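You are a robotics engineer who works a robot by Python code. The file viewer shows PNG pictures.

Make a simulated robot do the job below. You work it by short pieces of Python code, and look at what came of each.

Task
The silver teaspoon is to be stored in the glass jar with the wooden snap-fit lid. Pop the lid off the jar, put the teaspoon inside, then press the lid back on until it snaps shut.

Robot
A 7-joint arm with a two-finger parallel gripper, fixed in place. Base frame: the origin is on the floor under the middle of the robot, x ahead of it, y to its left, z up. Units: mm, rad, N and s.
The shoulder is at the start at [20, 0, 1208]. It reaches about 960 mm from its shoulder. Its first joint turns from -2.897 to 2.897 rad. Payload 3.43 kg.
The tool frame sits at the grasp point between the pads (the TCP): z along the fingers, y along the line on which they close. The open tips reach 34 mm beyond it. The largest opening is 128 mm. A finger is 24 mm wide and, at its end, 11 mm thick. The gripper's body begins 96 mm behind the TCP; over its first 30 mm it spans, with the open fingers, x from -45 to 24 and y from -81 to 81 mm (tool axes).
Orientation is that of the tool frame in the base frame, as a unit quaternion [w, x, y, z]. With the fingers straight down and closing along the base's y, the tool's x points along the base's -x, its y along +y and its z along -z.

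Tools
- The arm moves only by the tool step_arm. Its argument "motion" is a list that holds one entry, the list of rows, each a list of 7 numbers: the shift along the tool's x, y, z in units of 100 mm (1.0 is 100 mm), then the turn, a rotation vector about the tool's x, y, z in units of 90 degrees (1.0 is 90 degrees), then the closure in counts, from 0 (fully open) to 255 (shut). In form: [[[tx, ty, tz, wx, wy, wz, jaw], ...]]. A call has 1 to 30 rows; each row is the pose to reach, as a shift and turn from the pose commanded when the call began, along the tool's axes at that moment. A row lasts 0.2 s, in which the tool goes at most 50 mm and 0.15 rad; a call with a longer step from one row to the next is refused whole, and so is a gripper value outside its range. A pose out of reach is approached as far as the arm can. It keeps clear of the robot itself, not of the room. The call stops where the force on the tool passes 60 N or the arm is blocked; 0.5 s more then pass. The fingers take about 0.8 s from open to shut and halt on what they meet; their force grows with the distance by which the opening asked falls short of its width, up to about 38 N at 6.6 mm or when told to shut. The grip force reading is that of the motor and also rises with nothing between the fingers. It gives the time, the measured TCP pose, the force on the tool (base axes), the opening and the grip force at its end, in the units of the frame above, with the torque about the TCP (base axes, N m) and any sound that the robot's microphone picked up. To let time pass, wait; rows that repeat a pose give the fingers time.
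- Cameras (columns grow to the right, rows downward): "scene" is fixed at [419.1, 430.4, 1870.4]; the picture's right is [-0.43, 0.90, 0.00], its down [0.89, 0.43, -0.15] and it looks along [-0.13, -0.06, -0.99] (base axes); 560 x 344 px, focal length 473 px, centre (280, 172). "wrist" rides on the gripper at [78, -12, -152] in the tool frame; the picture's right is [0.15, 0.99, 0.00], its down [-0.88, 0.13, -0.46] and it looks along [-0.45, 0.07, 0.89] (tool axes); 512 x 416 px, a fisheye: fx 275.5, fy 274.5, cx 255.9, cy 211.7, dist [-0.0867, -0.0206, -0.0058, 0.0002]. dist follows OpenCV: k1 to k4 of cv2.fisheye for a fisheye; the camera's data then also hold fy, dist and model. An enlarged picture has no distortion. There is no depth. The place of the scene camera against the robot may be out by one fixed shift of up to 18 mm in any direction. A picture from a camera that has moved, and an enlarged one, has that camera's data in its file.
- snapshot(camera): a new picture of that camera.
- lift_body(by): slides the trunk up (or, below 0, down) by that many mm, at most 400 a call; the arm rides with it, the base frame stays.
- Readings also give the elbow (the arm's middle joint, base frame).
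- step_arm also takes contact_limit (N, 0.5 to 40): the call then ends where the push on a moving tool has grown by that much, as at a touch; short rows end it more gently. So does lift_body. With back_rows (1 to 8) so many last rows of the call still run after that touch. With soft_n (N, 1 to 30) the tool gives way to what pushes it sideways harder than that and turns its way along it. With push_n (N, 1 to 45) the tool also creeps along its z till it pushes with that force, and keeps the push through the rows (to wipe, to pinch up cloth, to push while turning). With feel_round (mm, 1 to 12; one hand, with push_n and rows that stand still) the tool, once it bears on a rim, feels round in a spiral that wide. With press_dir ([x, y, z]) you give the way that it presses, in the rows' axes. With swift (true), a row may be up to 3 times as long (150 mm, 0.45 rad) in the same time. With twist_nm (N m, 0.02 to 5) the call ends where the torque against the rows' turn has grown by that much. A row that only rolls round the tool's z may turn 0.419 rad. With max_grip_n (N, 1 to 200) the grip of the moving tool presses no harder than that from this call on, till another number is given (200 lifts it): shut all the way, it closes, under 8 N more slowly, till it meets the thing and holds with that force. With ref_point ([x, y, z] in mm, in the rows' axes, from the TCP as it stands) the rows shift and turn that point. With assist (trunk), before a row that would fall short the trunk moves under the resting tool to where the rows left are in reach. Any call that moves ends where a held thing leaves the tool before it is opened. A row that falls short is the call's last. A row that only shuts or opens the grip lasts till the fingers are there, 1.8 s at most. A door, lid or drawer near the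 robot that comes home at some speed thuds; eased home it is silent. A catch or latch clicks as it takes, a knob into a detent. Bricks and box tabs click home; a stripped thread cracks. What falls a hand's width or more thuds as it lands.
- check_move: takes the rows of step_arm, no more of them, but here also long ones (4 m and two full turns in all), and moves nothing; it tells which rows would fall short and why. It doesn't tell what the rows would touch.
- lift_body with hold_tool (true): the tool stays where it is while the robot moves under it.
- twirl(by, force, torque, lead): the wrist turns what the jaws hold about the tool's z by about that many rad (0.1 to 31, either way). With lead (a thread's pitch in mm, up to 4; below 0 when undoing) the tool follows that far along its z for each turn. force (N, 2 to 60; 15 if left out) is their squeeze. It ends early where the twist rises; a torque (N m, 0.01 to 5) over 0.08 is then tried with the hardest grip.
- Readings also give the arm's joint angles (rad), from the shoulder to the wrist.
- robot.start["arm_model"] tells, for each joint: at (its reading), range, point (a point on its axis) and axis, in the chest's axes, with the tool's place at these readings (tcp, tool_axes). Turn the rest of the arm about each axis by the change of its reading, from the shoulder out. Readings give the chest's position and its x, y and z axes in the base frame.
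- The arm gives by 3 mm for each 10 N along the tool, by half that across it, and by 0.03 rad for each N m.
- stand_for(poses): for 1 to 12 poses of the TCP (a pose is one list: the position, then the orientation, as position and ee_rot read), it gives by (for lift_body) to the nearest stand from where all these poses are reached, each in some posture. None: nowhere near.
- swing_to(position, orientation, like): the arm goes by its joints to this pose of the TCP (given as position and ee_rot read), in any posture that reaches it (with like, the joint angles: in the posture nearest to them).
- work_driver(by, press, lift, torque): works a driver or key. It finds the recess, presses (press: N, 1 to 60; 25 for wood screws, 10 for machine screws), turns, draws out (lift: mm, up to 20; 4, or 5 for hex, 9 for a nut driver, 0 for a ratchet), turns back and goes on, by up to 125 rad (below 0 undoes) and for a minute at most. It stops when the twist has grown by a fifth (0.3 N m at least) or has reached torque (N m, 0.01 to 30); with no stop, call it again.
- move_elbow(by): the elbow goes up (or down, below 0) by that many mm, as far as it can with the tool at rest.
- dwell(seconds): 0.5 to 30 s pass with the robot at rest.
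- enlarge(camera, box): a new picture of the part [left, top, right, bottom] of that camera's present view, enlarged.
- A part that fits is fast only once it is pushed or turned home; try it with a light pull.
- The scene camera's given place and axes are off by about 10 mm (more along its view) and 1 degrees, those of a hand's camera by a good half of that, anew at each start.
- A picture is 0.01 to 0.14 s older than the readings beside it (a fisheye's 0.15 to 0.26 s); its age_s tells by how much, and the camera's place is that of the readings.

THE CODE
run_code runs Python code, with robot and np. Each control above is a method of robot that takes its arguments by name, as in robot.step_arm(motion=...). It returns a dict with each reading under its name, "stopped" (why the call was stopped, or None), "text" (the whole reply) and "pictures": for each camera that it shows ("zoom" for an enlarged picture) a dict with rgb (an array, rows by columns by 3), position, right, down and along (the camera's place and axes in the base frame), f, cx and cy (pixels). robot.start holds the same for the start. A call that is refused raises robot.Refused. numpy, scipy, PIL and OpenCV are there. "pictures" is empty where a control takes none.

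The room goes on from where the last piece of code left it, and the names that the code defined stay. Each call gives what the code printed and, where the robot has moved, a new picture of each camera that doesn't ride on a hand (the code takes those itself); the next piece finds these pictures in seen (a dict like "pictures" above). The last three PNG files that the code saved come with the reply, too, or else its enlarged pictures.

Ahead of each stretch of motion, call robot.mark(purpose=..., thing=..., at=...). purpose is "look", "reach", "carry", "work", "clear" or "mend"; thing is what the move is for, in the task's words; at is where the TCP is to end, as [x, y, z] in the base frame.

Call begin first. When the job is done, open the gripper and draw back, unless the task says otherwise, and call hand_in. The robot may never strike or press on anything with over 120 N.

Request:
begin()

```text
The code runs in /workdir/runs/start0.
t: 0.0
position: [141.3, 399.7, 1312.9]
ee_rot: [0.001, 0.0, 1.0, 0.0]
wrist_force: [0.5, -0.4, 0.5]
wrist_torque: [-0.01, -0.03, -0.02]
gripper_width: 128.2
grip_force: 0.1
joint angles: [-1.353, 0.082, -0.084, 1.588, 0.007, 1.471, 1.271]
elbow: [36.4, 65.2, 1564.4]
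trunk travel left (down, up): [-271.0, 53.0]
chest position: [-0.0, 0.2, 1206.5]
chest axes: [[1.0, 0.0, 0.0], [0.0, 1.0, 0.0], [0.0, 0.0, 1.0]]
at 0 s; pictures: scene
```

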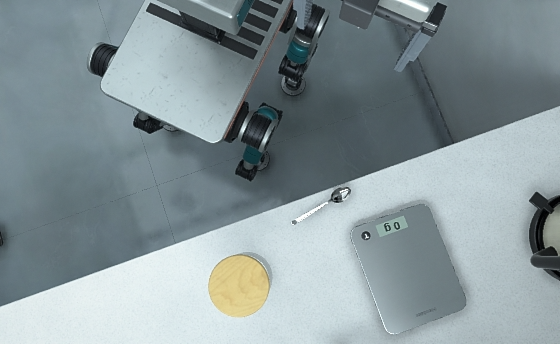

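```python
print(robot.start.keys())
for k,v in robot.start.items():
    if k!='pictures': print(k, v)
for k,v in robot.start['pictures'].items():
    print(k,{a:b for a,b in v.items() if a!='rgb'})
from PIL import Image
r=robot.enlarge(camera='scene',box=[190,230,310,330]); z1=r['pictures']['zoom']; print({a:b for a,b in z1.items() if a!='rgb'}, z1['rgb'].shape)
Image.fromarray(z1['rgb']).save('a.png')
r=robot.enlarge(camera='scene',box=[275,165,375,245]); z2=r['pictures']['zoom']; print({a:b for a,b in z2.items() if a!='rgb'})
Image.fromarray(z2['rgb']).save('b.png')
r=robot.snapshot(camera='wrist'); w0=r['pictures']['wrist']; print({a:b for a,b in w0.items() if a!='rgb'})
Image.fromarray(w0['rgb']).save('c.png')
```

```text
dict_keys(['stopped', 'text', 't', 'position', 'ee_rot', 'wrist_force', 'wrist_torque', 'gripper_width', 'grip_force', 'joint angles', 'elbow', 'trunk travel left (down, up)', 'chest position', 'chest axes', 'pictures', 'arm_model'])
stopped None
text t: 0.0
position: [141.3, 399.7, 1312.9]
ee_rot: [0.001, 0.0, 1.0, 0.0]
wrist_force: [0.5, -0.4, 0.5]
wrist_torque: [-0.01, -0.03, -0.02]
gripper_width: 128.2
grip_force: 0.1
joint angles: [-1.353, 0.082, -0.084, 1.588, 0.007, 1.471, 1.271]
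elbow: [36.4, 65.2, 1564.4]
trunk travel left (down, up): [-271.0, 53.0]
chest position: [-0.0, 0.2, 1206.5]
chest axes: [[1.0, 0.0, 0.0], [0.0, 1.0, 0.0], [0.0, 0.0, 1.0]]
t 0.0
position [141.3, 399.7, 1312.9]
ee_rot [0.001, 0.0, 1.0, 0.0]
wrist_force [0.5, -0.4, 0.5]
wrist_torque [-0.01, -0.03, -0.02]
gripper_width 128.2
grip_force 0.1
joint angles [-1.353, 0.082, -0.084, 1.588, 0.007, 1.471, 1.271]
elbow [36.4, 65.2, 1564.4]
trunk travel left (down, up) [-271.0, 53.0]
chest position [-0.0, 0.2, 1206.5]
chest axes [[1.0, 0.0, 0.0], [0.0, 1.0, 0.0], [0.0, 0.0, 1.0]]
arm_model {'at': [-1.3535, 0.08133, -0.08325, 1.58877, 0.00681, 1.47166, 1.2699], 'range': [[-2.86234, 2.86234], [-1.46608, 2.05949], [-2.56563, 2.56563], [0.03491, 2.56563], [-2.86234, 2.86234], [-2.00713, 2.00713], [-3.00197, 3.00197]], 'point': [[20.0, 0.0, -150.0], [20.0, 0.0, 0.0], [21.9, 8.6, 107.6], [36.9, 62.8, 355.9], [70.8, 172.8, 380.6], [141.0, 398.9, 357.1], [141.0, 399.0, 287.1]], 'axis': [[0.0, 0.0, -1.0], [-0.9765, 0.2156, 0.0], [0.0175, 0.0794, 0.9967], [-0.9552, 0.2957, -0.0068], [0.2949, 0.9504, -0.0989], [-0.9551, 0.2964, 0.0], [0.0, 0.0001, -1.0]], 'slides': [False, False, False, False, False, False, False], 'tcp': [141.0, 399.0, 106.1], 'tool_axes': [[-1.0, 0.0, 0.0], [0.0, 1.0, 0.0001], [0.0, 0.0001, -1.0]]}
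scene {'position': array([ 419.1,  430.4, 1870.4]), 'right': array([-0.4309,  0.9024,  0.    ]), 'down': array([ 0.8927,  0.4262, -0.1467]), 'along': array([-0.1324, -0.0632, -0.9892]), 'f': 472.6, 'cx': 280.0, 'cy': 172.0, 'age_s': 0.087}
wrist {'position': array([  63.7,  388.1, 1466.3]), 'right': array([-1.461e-01,  9.892e-01, -7.000e-04]), 'down': array([0.8806, 0.1303, 0.4554]), 'along': array([ 0.4506,  0.0659, -0.8902]), 'f': 275.5, 'cx': 255.9, 'cy': 211.7, 'fy': 274.5, 'dist': array([-0.0867, -0.0206, -0.0058,  0.0002]), 'model': 'fisheye', 'age_s': 0.226}
{'position': array([ 419.1,  430.4, 1870.4]), 'right': array([-0.4309,  0.9024,  0.    ]), 'down': array([ 0.8927,  0.4262, -0.1467]), 'along': array([-0.1324, -0.0632, -0.9892]), 'f': 1625.6, 'cx': 383.2, 'cy': -199.5, 'age_s': 0.087} (344, 560, 3)
{'position': array([ 419.1,  430.4, 1870.4]), 'right': array([-0.4309,  0.9024,  0.    ]), 'down': array([ 0.8927,  0.4262, -0.1467]), 'along': array([-0.1324, -0.0632, -0.9892]), 'f': 2032.0, 'cx': 86.5, 'cy': 30.1, 'age_s': 0.087}
{'position': array([  63.7,  388.1, 1466.3]), 'right': array([-1.461e-01,  9.892e-01, -7.000e-04]), 'down': array([0.8806, 0.1303, 0.4554]), 'along': array([ 0.4506,  0.0659, -0.8902]), 'f': 275.5, 'cx': 255.9, 'cy': 211.7, 'fy': 274.5, 'dist': array([-0.0867, -0.0206, -0.0058,  0.0002]), 'model': 'fisheye', 'age_s': 0.226}
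at 0 s; pictures: a.png, b.png, c.png
```

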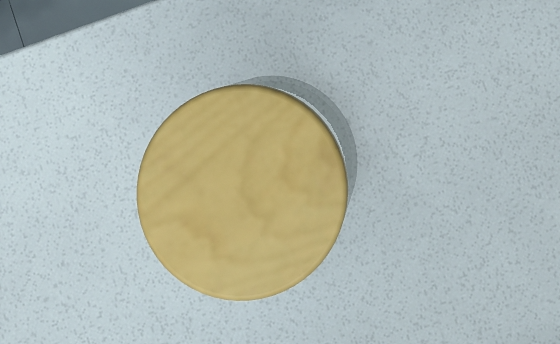

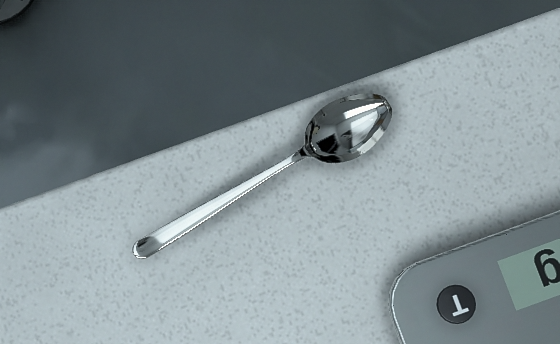

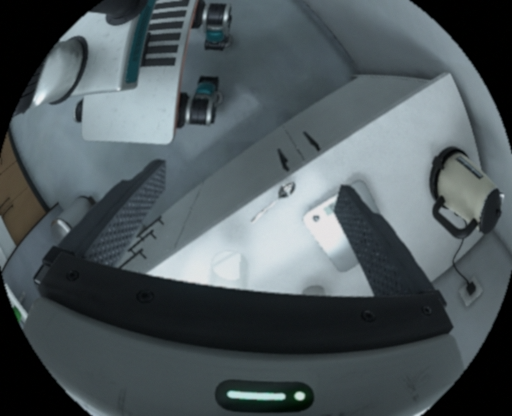

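```python
import cv2
from scipy.spatial.transform import Rotation as Rot
def info(p): return {a:(np.round(b,4) if not isinstance(b,str) else b) for a,b in p.items() if a!='rgb'}
def ray(p,u,v):
    if p.get('model')=='fisheye':
        K=np.array([[p['f'],0,p['cx']],[0,p['fy'],p['cy']],[0,0,1.]])
        x,y=cv2.fisheye.undistortPoints(np.array([[[u,v]]],float),K,np.array(p['dist'],float))[0,0]
    else:
        x=(u-p['cx'])/p['f']; y=(v-p['cy'])/p.get('fy',p['f'])
    d=x*np.array(p['right'])+y*np.array(p['down'])+np.array(p['along'])
    return np.array(p['position'],float), d/np.linalg.norm(d)
def onz(p,u,v,z):
    o,d=ray(p,u,v); return o+d*(z-o[2])/d[2]
def proj(p,P):
    P=np.atleast_2d(P)-np.array(p['position'])
    c=np.stack([P@p['right'],P@p['down'],P@p['along']],1)
    if p.get('model')=='fisheye':
        r=np.hypot(c[:,0],c[:,1]); th=np.arctan2(r,c[:,2]); k=p['dist']
        td=th*(1+k[0]*th**2+k[1]*th**4+k[2]*th**6+k[3]*th**8)
        s=td/np.maximum(r,1e-9)
        return np.stack([p['cx']+p['f']*s*c[:,0],p['cy']+p['fy']*s*c[:,1]],1)
    return np.stack([p['cx']+p['f']*c[:,0]/c[:,2],p['cy']+p.get('fy',p['f'])*c[:,1]/c[:,2]],1)
def tri(*obs):
    A=np.zeros((3,3));b=np.zeros(3);R=[]
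    for p,u,v in obs:
        o,d=ray(p,u,v);M=np.eye(3)-np.outer(d,d);A+=M;b+=M@o;R.append((o,M))
    X=np.linalg.solve(A,b)
    return X,[float(np.linalg.norm(M@(X-o))) for o,M in R]
def save(p,name,s=1):
    im=Image.fromarray(p['rgb'] if isinstance(p,dict) else p)
    if s!=1: im=im.resize((int(im.width*s),int(im.height*s)),Image.LANCZOS)
    im.save(name)
def zoom(cam,box): return robot.enlarge(camera=cam,box=box)['pictures']['zoom']
wz1=zoom('wrist',[190,225,280,305]); print(info(wz1),wz1['rgb'].shape); save(wz1,'a.png',2)
wz2=zoom('wrist',[235,165,315,235]); print(info(wz2)); save(wz2,'b.png',2)
wz3=zoom('wrist',[150,130,390,310]); print(info(wz3)); save(wz3,'c.png',2)
```

```text
{'position': array([  63.7,  388.1, 1466.3]), 'right': array([-1.461e-01,  9.892e-01, -7.000e-04]), 'down': array([0.8806, 0.1303, 0.4554]), 'along': array([ 0.4506,  0.0659, -0.8902]), 'f': np.float64(1457.8), 'cx': np.float64(377.0), 'cy': np.float64(-47.7), 'age_s': np.float64(0.226)} (512, 512, 3)
{'position': array([  63.7,  388.1, 1466.3]), 'right': array([-1.461e-01,  9.892e-01, -7.000e-04]), 'down': array([0.8806, 0.1303, 0.4554]), 'along': array([ 0.4506,  0.0659, -0.8902]), 'f': np.float64(1714.1), 'cx': np.float64(132.1), 'cy': np.float64(331.8), 'age_s': np.float64(0.226)}
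{'position': array([  63.7,  388.1, 1466.3]), 'right': array([-1.461e-01,  9.892e-01, -7.000e-04]), 'down': array([0.8806, 0.1303, 0.4554]), 'along': array([ 0.4506,  0.0659, -0.8902]), 'f': np.float64(500.2), 'cx': np.float64(219.3), 'cy': np.float64(235.5), 'age_s': np.float64(0.226)}
at 0 s; pictures: a.png, b.png, c.png
```

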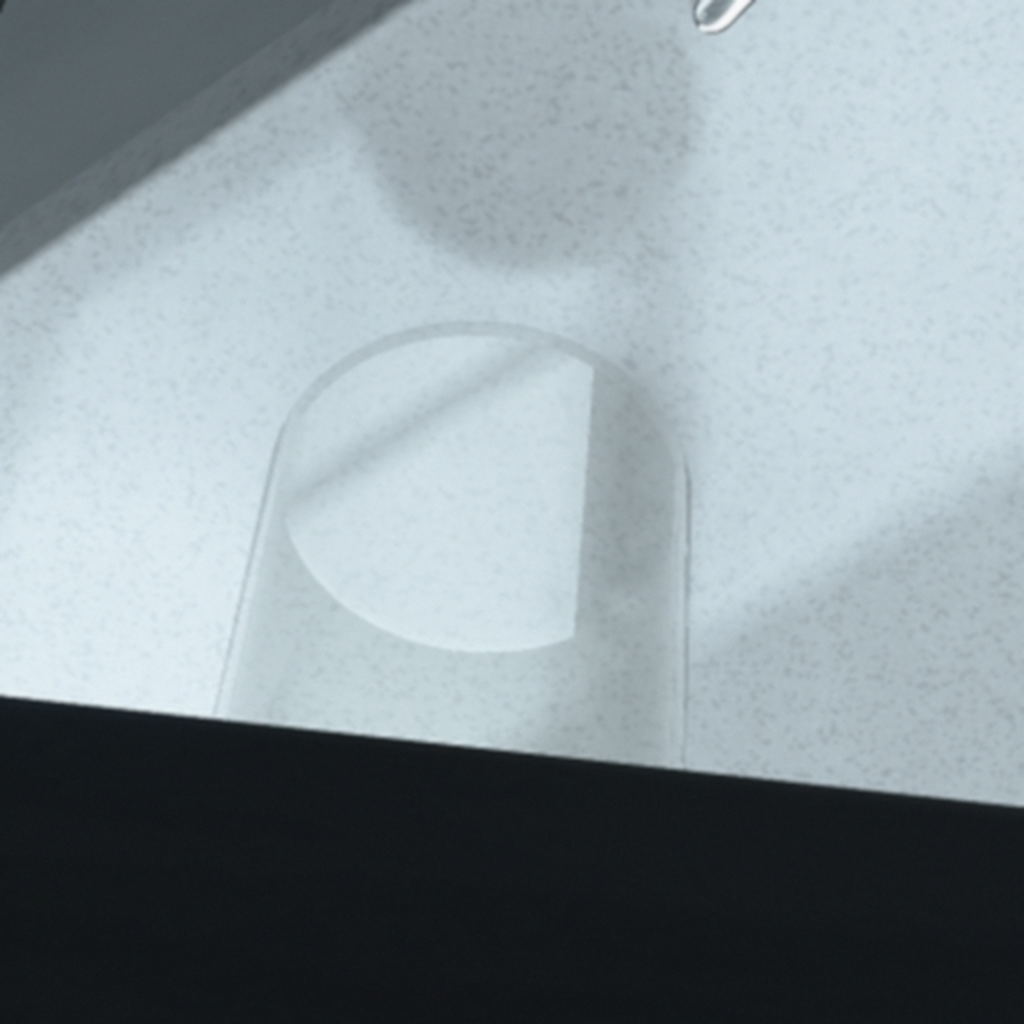

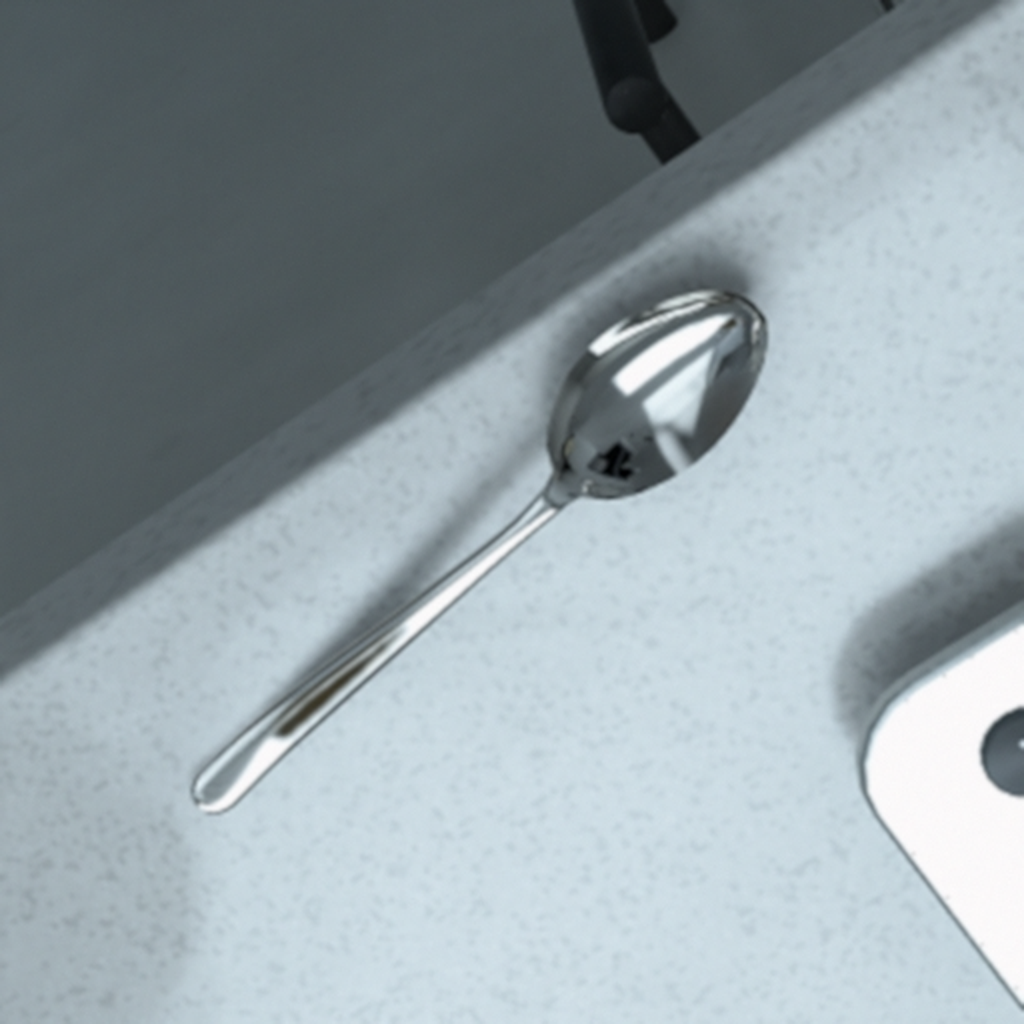

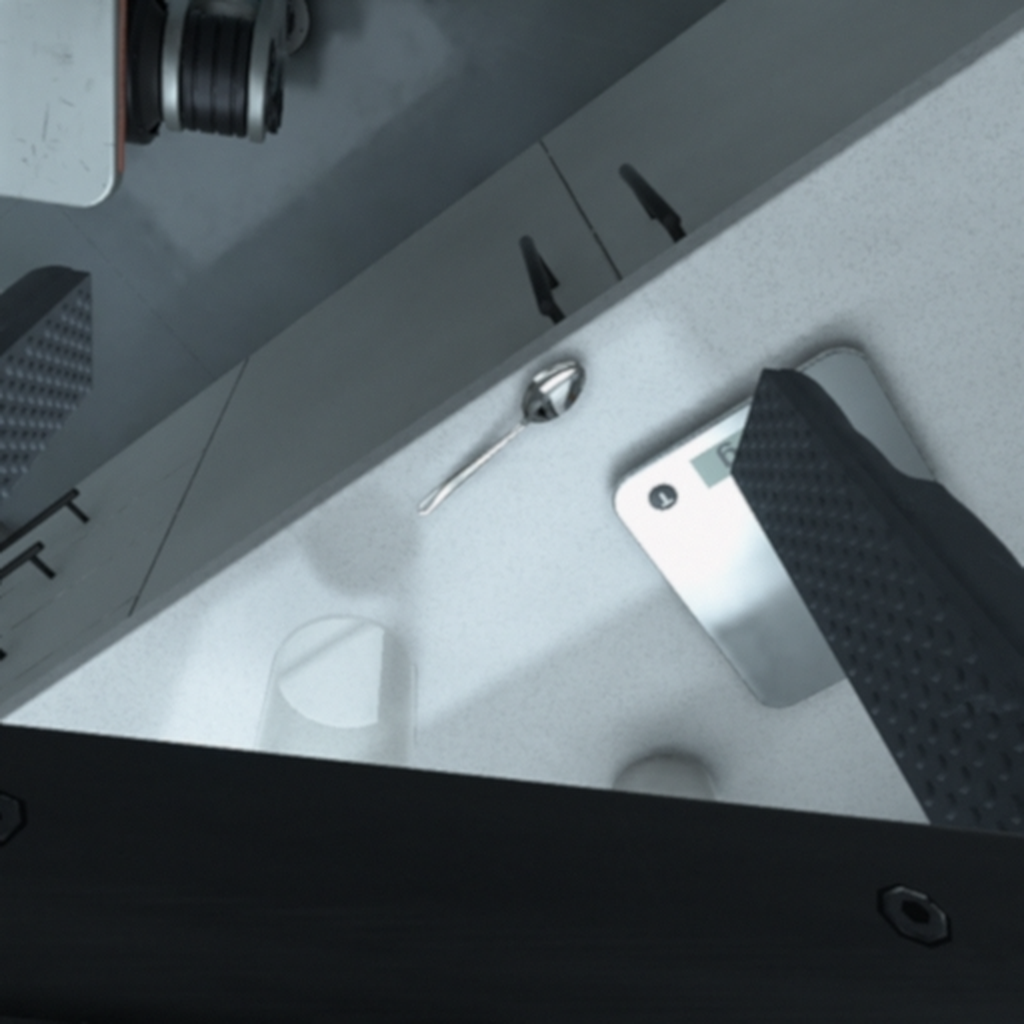

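```python
print('handle tip',tri((z2,134,253),(wz2,198/2,808/2)))
print('bowl tip',tri((z2,390,104),(wz2,755/2,302/2)))
print('neck',tri((z2,304,153),(wz2,562/2,490/2)))
print('T',tri((z2,456,304),(wz3,663/2,497/2)))
sc=robot.start['pictures']['scene']
for z in (880,900,920):
    print(z,[np.round(onz(wz1,u/2,v/2,z),1) for u,v in [(480,322),(480,652),(278,470),(688,490)]])
for z in (1000,1050,1080,1100):
    print(z,[np.round(onz(z1,u,v,z),1) for u,v in [(137,192),(348,192),(242,84),(242,300)]])
s=zoom('scene',[0,0,560,344]); save(s,'a.png',2)
s=zoom('scene',[330,190,560,344]); save(s,'b.png',2)
s=zoom('scene',[200,245,280,325]); z3=s; save(s,'c.png',2)
```

```text
handle tip (array([377.09534599, 428.20768654, 908.7863841 ]), [6.6644099542291135, 6.664409954229121])
bowl tip (array([262.00871211, 508.6461269 , 910.91119964]), [5.893885210264995, 5.893885210265114])
neck (array([300.80270845, 481.54760877, 913.86786186]), [5.6376776789452405, 5.637677678945326])
T (array([335.70477281, 573.94935143, 922.00487486]), [5.439036298994279, 5.439036298994427])
880 [array([483.3, 382.1, 880. ]), array([586.8, 392.9, 880. ]), array([535.5, 336.7, 880. ]), array([526.7, 439.2, 880. ])]
900 [array([469. , 382.3, 900. ]), array([569. , 392.7, 900. ]), array([519.4, 338.4, 900. ]), array([510.9, 437.5, 900. ])]
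920 [array([454.7, 382.5, 920. ]), array([551.1, 392.6, 920. ]), array([503.3, 340.2, 920. ]), array([495.1, 435.8, 920. ])]
1000 [array([ 544.7,  347.8, 1000. ]), array([ 497.2,  447.3, 1000. ]), array([ 471.2,  372.7, 1000. ]), array([ 570. ,  421.5, 1000. ])]
1050 [array([ 537.5,  352.5, 1050. ]), array([ 492.7,  446.3, 1050. ]), array([ 468.2,  376. , 1050. ]), array([ 561.3,  422. , 1050. ])]
1080 [array([ 533.2,  355.4, 1080. ]), array([ 490. ,  445.8, 1080. ]), array([ 466.4,  378. , 1080. ]), array([ 556.1,  422.3, 1080. ])]
1100 [array([ 530.3,  357.3, 1100. ]), array([ 488.2,  445.4, 1100. ]), array([ 465.2,  379.3, 1100. ]), array([ 552.7,  422.5, 1100. ])]
at 0 s; pictures: a.png, b.png, c.png
```

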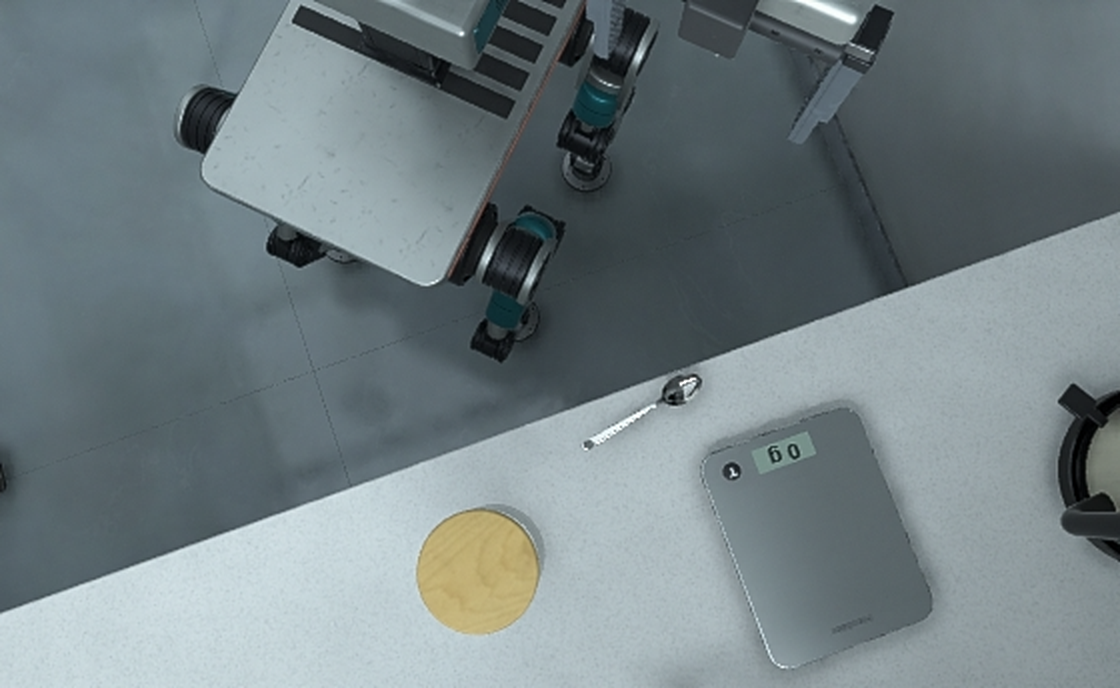

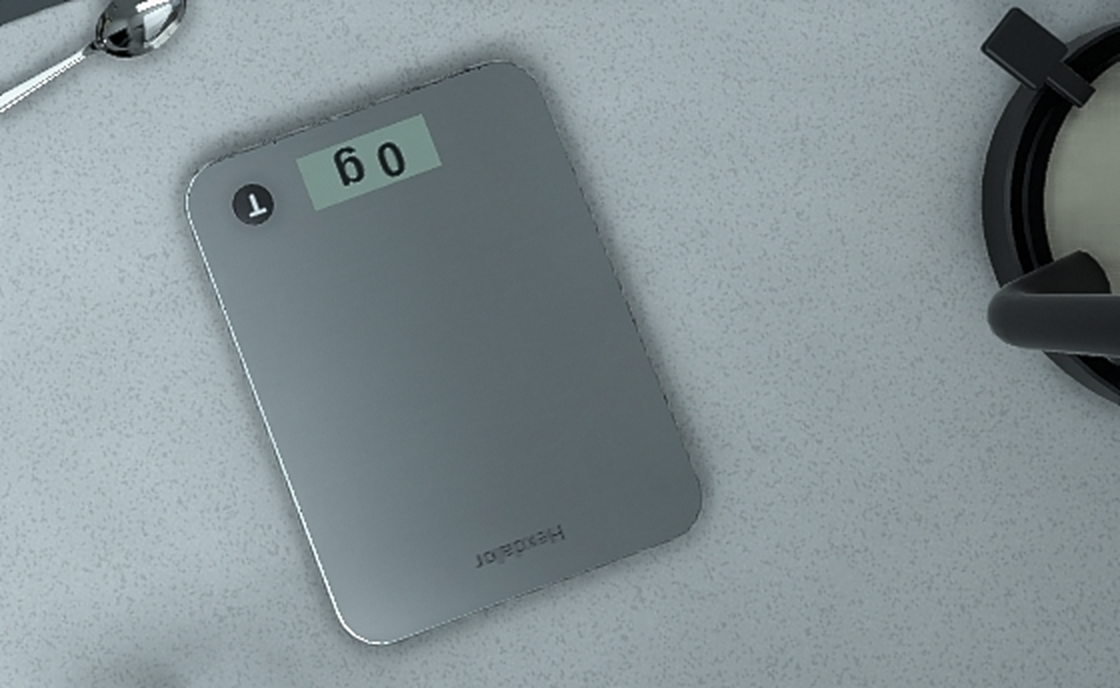

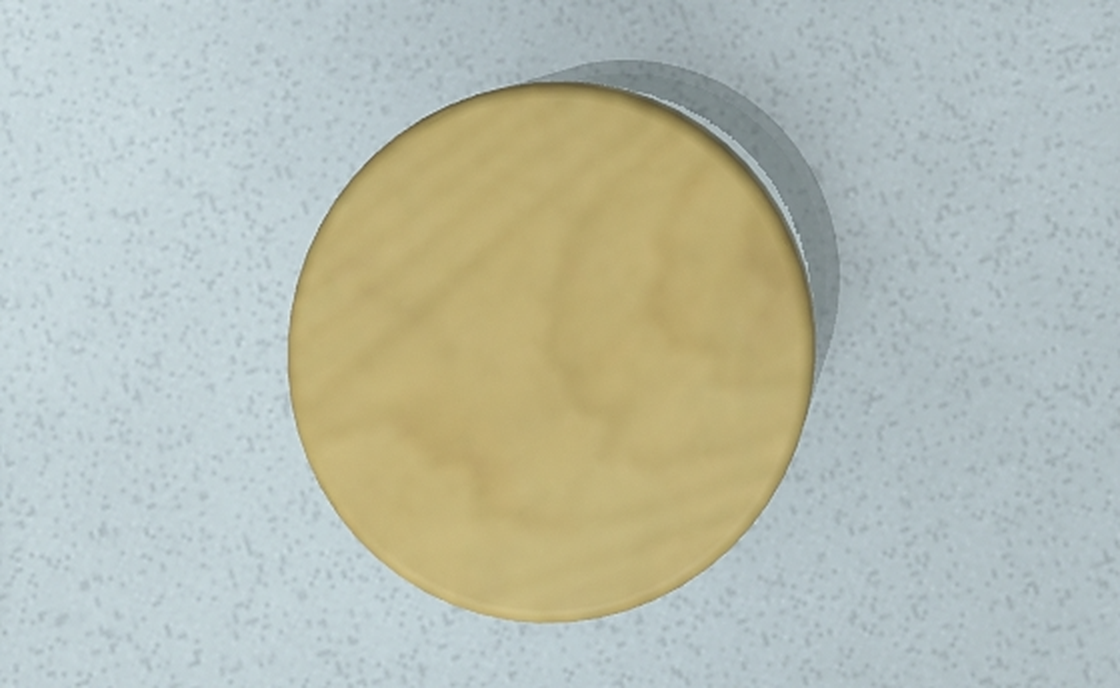

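```python
from scipy.optimize import least_squares
def circ(P):
    P=np.array(P)[:,:2]; A=np.c_[2*P,np.ones(len(P))]; s=np.linalg.lstsq(A,(P**2).sum(1),rcond=None)[0]
    r=np.sqrt(s[2]+s[0]**2+s[1]**2); return s[:2],r,np.std(np.linalg.norm(P-s[:2],axis=1))
pts=[(570,66),(630,60),(700,72),(760,108),(810,170),(835,235),(840,280),(832,345)]
print(circ([onz(z3,u/2,v/2,905) for u,v in pts]))
for z in (1030,1050,1070,1090):
    print(z,circ([onz(z3,u/2,v/2,z) for u,v in [(288,352),(815,352),(552,82),(552,623)]]))
print('edge',onz(sc,0,305,905),onz(sc,560,106,905))
print('scale',[onz(sc,u,v,920).round() for u,v in [(350,228),(428,202),(468,306),(388,336)]])
print('obj',onz(wz3,665/2,760/2,905))
am=robot.start['arm_model']; q0=np.array(am['at']); PT=np.array(am['point']); AX=np.array(am['axis']); AX/=np.linalg.norm(AX,axis=1)[:,None]
def fk(q,chest=np.array([0,0,1206.5])):
    R=np.eye(3);t=np.zeros(3);J=[]
    for i in range(7):
        J.append(R@PT[i]+t+chest)
        Ri=Rot.from_rotvec(AX[i]*(q[i]-q0[i])).as_matrix(); t=t+R@(PT[i]-Ri@PT[i]); R=R@Ri
    return R@np.array(am['tcp'])+t+chest, R@np.array(am['tool_axes']).T, np.array(J)
def ik(p,R,qi):
    rg=np.array(am['range'])
    def f(q):
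        a,b,_=fk(q); return np.r_[a-p,300*Rot.from_matrix(b@R.T).as_rotvec(),1.0*(q-qi)]
    s=least_squares(f,np.clip(qi,rg[:,0]+1e-3,rg[:,1]-1e-3),bounds=(rg[:,0],rg[:,1])); return s.x,np.linalg.norm(s.fun[:6])
R0=np.diag([-1.,1,-1])
def ori(yaw,tilt=0):  # tilt about tool y (deg)
    return Rot.from_euler('z',yaw,degrees=True).as_matrix()@R0@Rot.from_euler('y',tilt,degrees=True).as_matrix()
for name,p,R in [('lid',[513,393,1085],ori(0)),('lid',[513,393,1085],ori(-35)),('lid',[513,393,1085],ori(90)),('sp',[295,485,935],ori(-35,-45)),('sp',[295,485,935],ori(145,50)),('in',[513,393,1020],ori(145,-15)),('in',[513,393,1020],ori(-35,20))]:
    q,e=ik(np.array(p,float),R,q0); print(name,R[:,2].round(2),R[:,0].round(2),q.round(2),round(e,1))
s=zoom('scene',[320,0,480,100]); save(s,'a.png',2); zg=s
```

```text
(array([511.14811117, 401.37940386]), np.float64(51.03775099545599), np.float64(0.17779284542090154))
1030 (array([517.32367907, 398.46565168]), np.float64(53.24083125318988), np.float64(0.05631196675784377))
1050 (array([514.98613316, 399.22563141]), np.float64(51.97379576406204), np.float64(0.05497184379837785))
1070 (array([512.64858725, 399.98561114]), np.float64(50.70676027493352), np.float64(0.05363172083887258))
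1090 (array([510.31104134, 400.74559087]), np.float64(49.43972478580575), np.float64(0.052291597879382104))
edge [769.59037577 -17.31656903 905.        ] [-91.51010486 840.9135665  905.        ]
scale [array([334., 545., 920.]), array([219., 665., 920.]), array([372., 815., 920.]), array([491., 696., 920.])]
obj [560.73857635 630.28954901 905.        ]
lid [ 0.  0. -1.] [-1.  0.  0.] [-0.72  0.83 -0.08  1.1   0.07  1.22  0.64] 0.0
lid [ 0.  0. -1.] [-0.82  0.57  0.  ] [-0.78  0.84 -0.2   1.1   0.15  1.22  1.2 ] 0.0
lid [ 0.  0. -1.] [-0. -1.  0.] [-0.56  0.84  0.21  1.1  -0.16  1.22 -0.81] 0.0
sp [ 0.58 -0.41 -0.71] [-0.58  0.41 -0.71] [-1.63  1.15 -0.48  1.3  -0.32  1.1   2.16] 0.0
sp [ 0.63 -0.44 -0.64] [ 0.53 -0.37  0.77] [-1.36  1.13  0.02  1.26 -0.83  1.32 -0.7 ] 0.0
in [-0.21  0.15 -0.97] [ 0.79 -0.55 -0.26] [-0.34  1.03  0.51  1.02 -0.2   1.24 -1.82] 0.0
in [-0.28  0.2  -0.94] [-0.77  0.54  0.34] [-0.57  1.02 -0.05  0.97  0.37  1.32  1.03] 0.0
at 0 s; pictures: a.png
```

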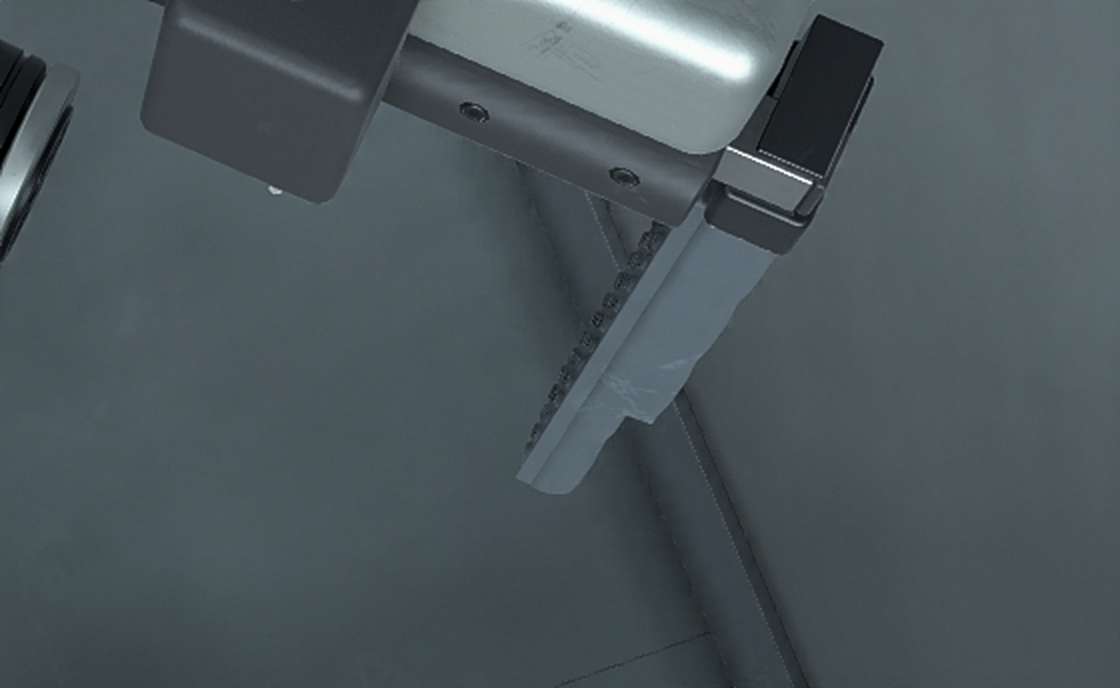

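```python
from scipy.spatial.transform import Slerp
from scipy.interpolate import CubicSpline, PchipInterpolator
def q2R(q): return Rot.from_quat([q[1],q[2],q[3],q[0]]).as_matrix()
def R2q(R):
    q=Rot.from_matrix(R).as_quat(); return [q[3],q[0],q[1],q[2]]
S={'p':np.array(robot.start['position'],float),'R':q2R(robot.start['ee_rot']),'j':0,'last':robot.start}
def rows_of(poses):
    out=[]
    for p,R,j in poses:
        t=S['R'].T@(np.array(p)-S['p'])/100; w=Rot.from_matrix(S['R'].T@R).as_rotvec()/(np.pi/2)
        out.append([*map(float,t),*map(float,w),float(j)])
    return out
def brief(r):
    print({k:r.get(k) for k in ('t','stopped','position','ee_rot','wrist_force','wrist_torque','gripper_width','grip_force','joint angles')})
    for l in r['text'].split('\n'):
        if not l.startswith(('t:','position','ee_rot','wrist_force','wrist_torque','gripper_width','grip_force','joint angles','elbow','trunk travel','chest')): print('  >',l)
def run(poses,quiet=False,**kw):
    r=robot.step_arm(motion=[rows_of(poses)],**kw)
    if r['stopped'] or 'push_n' in kw or 'soft_n' in kw:
        S['p']=np.array(r['position'],float); S['R']=q2R(r['ee_rot'])
    else:
        S['p']=np.array(poses[-1][0],float); S['R']=poses[-1][1]
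    S['j']=poses[-1][2]; S['last']=r
    if not quiet: brief(r); print('  cmd',S['p'].round(1))
    return r
def path(way,vmax=40,wmax=0.12,nmin=3):
    """smooth path through waypoints [(p,R,jaw)], from the commanded pose"""
    W=[(S['p'],S['R'],S['j'])]+[(np.array(p,float),R,j) for p,R,j in way]
    d=[0]
    for a,b in zip(W,W[1:]):
        d.append(d[-1]+max(np.linalg.norm(b[0]-a[0])/vmax,Rot.from_matrix(a[1].T@b[1]).magnitude()/wmax,1e-3))
    d=np.array(d); P=PchipInterpolator(d,np.array([w[0] for w in W])); 
    rv=PchipInterpolator(d,np.array([Rot.from_matrix(W[0][1].T@w[1]).as_rotvec() for w in W]))
    n=max(nmin,int(np.ceil(d[-1])))
    while True:
        u=np.linspace(0,1,2001); v=np.minimum(1,np.minimum(u,1-u)/0.3); v=np.sin(v*np.pi/2); c=np.cumsum(v); c/=c[-1]
        s=np.interp(np.arange(0,n+1)/n,u,c)*d[-1]
        ps=P(s); Rs=[W[0][1]@Rot.from_rotvec(x).as_matrix() for x in rv(s)]
        if np.linalg.norm(np.diff(ps,axis=0),axis=1).max()<=vmax and max(Rot.from_matrix(a.T@b).magnitude() for a,b in zip(Rs,Rs[1:]))<=wmax: break
        n+=1
    js=np.interp(s,d,[w[2] for w in W])
    return [(ps[i],Rs[i],js[i]) for i in range(1,n+1)]
def snap(cam='wrist'): return robot.snapshot(camera=cam)['pictures'][cam]
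def jaw(w): return 255*(1-w/128)
robot.mark(purpose='reach',thing='wooden lid of the glass jar',at=[513,393,1085])
r=run(path([([415,405,1195],ori(-15),0)]))
w1=snap(); save(w1,'a.png',2)
c=proj(w1,[513,393,1000])[0]; print(c)
w1z=zoom('wrist',[int(c[0]-75),int(c[1]-75),int(c[0]+75),int(c[1]+75)]); save(w1z,'b.png',2)
```

```text
{'t': 2.5, 'stopped': None, 'position': [414.6, 403.4, 1194.9], 'ee_rot': [-0.003, 0.128, 0.992, -0.002], 'wrist_force': [-0.9, -0.2, -0.2], 'wrist_torque': [-0.03, 0.01, 0.01], 'gripper_width': 128.2, 'grip_force': 0.1, 'joint angles': [-0.937, 0.555, -0.227, 1.267, 0.124, 1.34, 0.974]}
  > joints allow a turn about the tool's z of: [2.269, -4.363]
  cmd [ 415.  405. 1195.]
[256.497765   211.59731698]
at 2 s; pictures: scene, a.png, b.png
```

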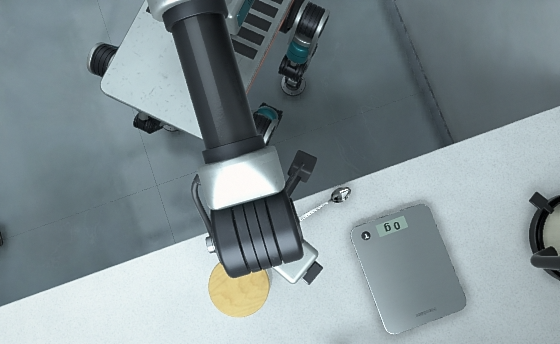

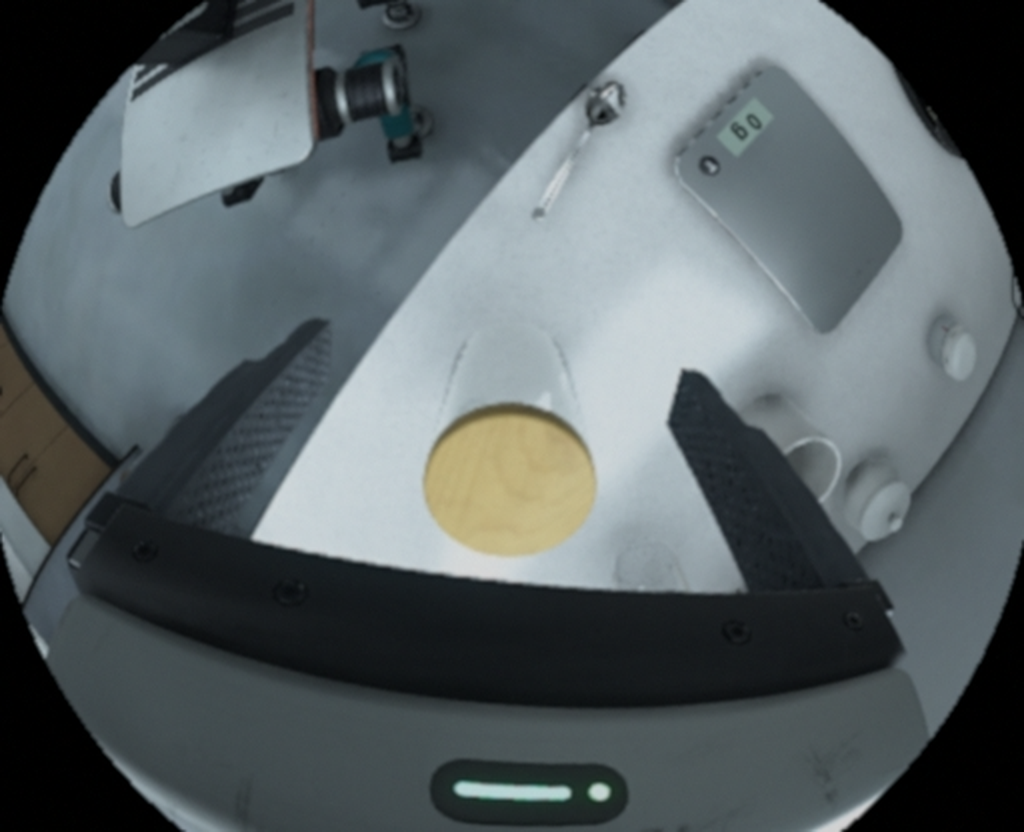

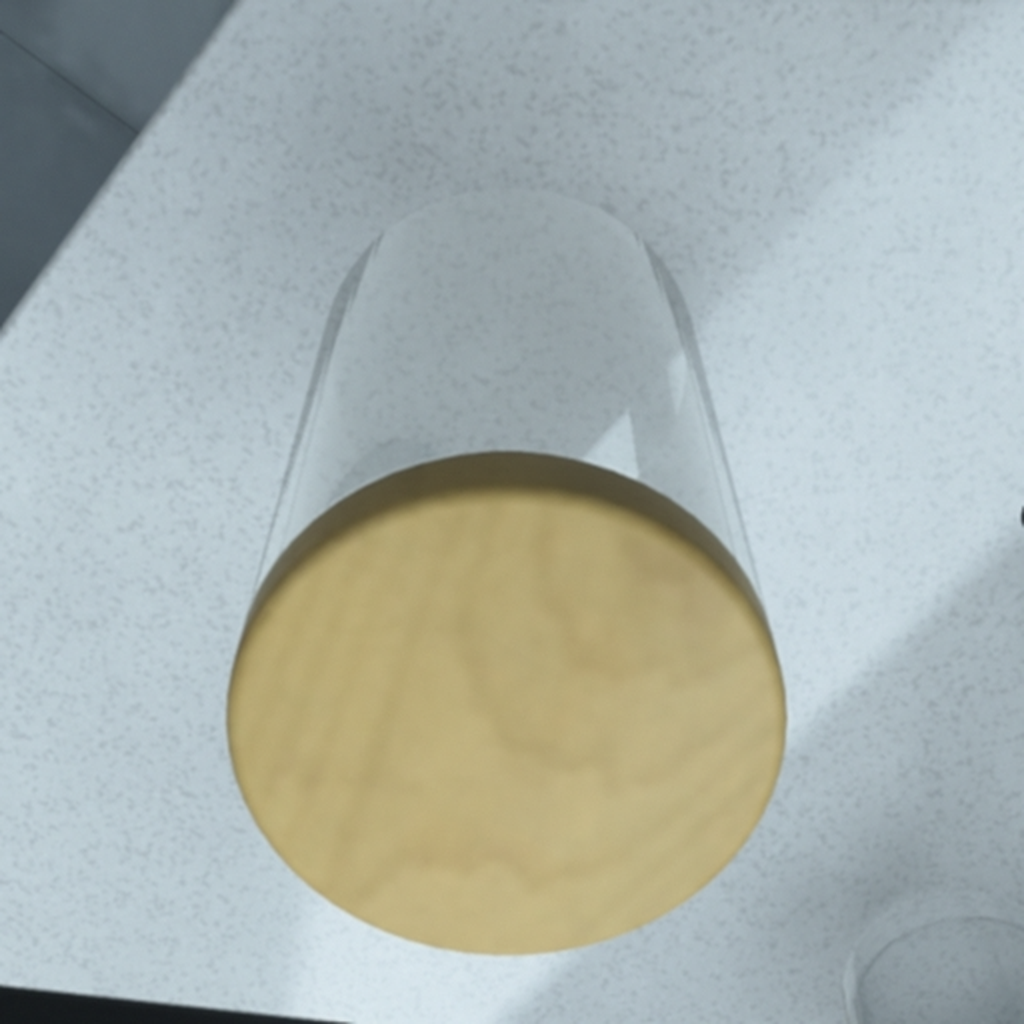

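```python
st1=S['last']
w1s=zoom('wrist',[250,30,335,115]); save(w1s,'a.png',2)
w1c=zoom('wrist',[230,60,380,210]); 
w1f=zoom('wrist',[135,145,195,205]); w1g=zoom('wrist',[315,170,375,230])
save(np.hstack([w1f['rgb'],w1g['rgb']]),'b.png',1.5)
save(w1c,'c.png',2)
for p in (w1z,w1s,w1c,w1f,w1g): print(info(p))
```

```text
{'position': array([ 338.3,  413.4, 1349. ]), 'right': array([ 0.1119,  0.9937, -0.0045]), 'down': array([ 0.8875, -0.0979,  0.4504]), 'along': array([ 0.4471, -0.0544, -0.8928]), 'f': np.float64(876.3), 'cx': np.float64(255.6), 'cy': np.float64(258.2), 'age_s': np.float64(0.235)}
{'position': array([ 338.3,  413.4, 1349. ]), 'right': array([ 0.1119,  0.9937, -0.0045]), 'down': array([ 0.8875, -0.0979,  0.4504]), 'along': array([ 0.4471, -0.0544, -0.8928]), 'f': np.float64(1000.9), 'cx': np.float64(77.3), 'cy': np.float64(884.7), 'age_s': np.float64(0.235)}
{'position': array([ 338.3,  413.4, 1349. ]), 'right': array([ 0.1119,  0.9937, -0.0045]), 'down': array([ 0.8875, -0.0979,  0.4504]), 'along': array([ 0.4471, -0.0544, -0.8928]), 'f': np.float64(705.8), 'cx': np.float64(84.0), 'cy': np.float64(516.1), 'age_s': np.float64(0.235)}
{'position': array([ 338.3,  413.4, 1349. ]), 'right': array([ 0.1119,  0.9937, -0.0045]), 'down': array([ 0.8875, -0.0979,  0.4504]), 'along': array([ 0.4471, -0.0544, -0.8928]), 'f': np.float64(1910.0), 'cx': np.float64(943.4), 'cy': np.float64(541.1), 'age_s': np.float64(0.235)}
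{'position': array([ 338.3,  413.4, 1349. ]), 'right': array([ 0.1119,  0.9937, -0.0045]), 'down': array([ 0.8875, -0.0979,  0.4504]), 'along': array([ 0.4471, -0.0544, -0.8928]), 'f': np.float64(1910.0), 'cx': np.float64(-408.2), 'cy': np.float64(346.2), 'age_s': np.float64(0.235)}
at 2 s; pictures: a.png, b.png, c.png
```

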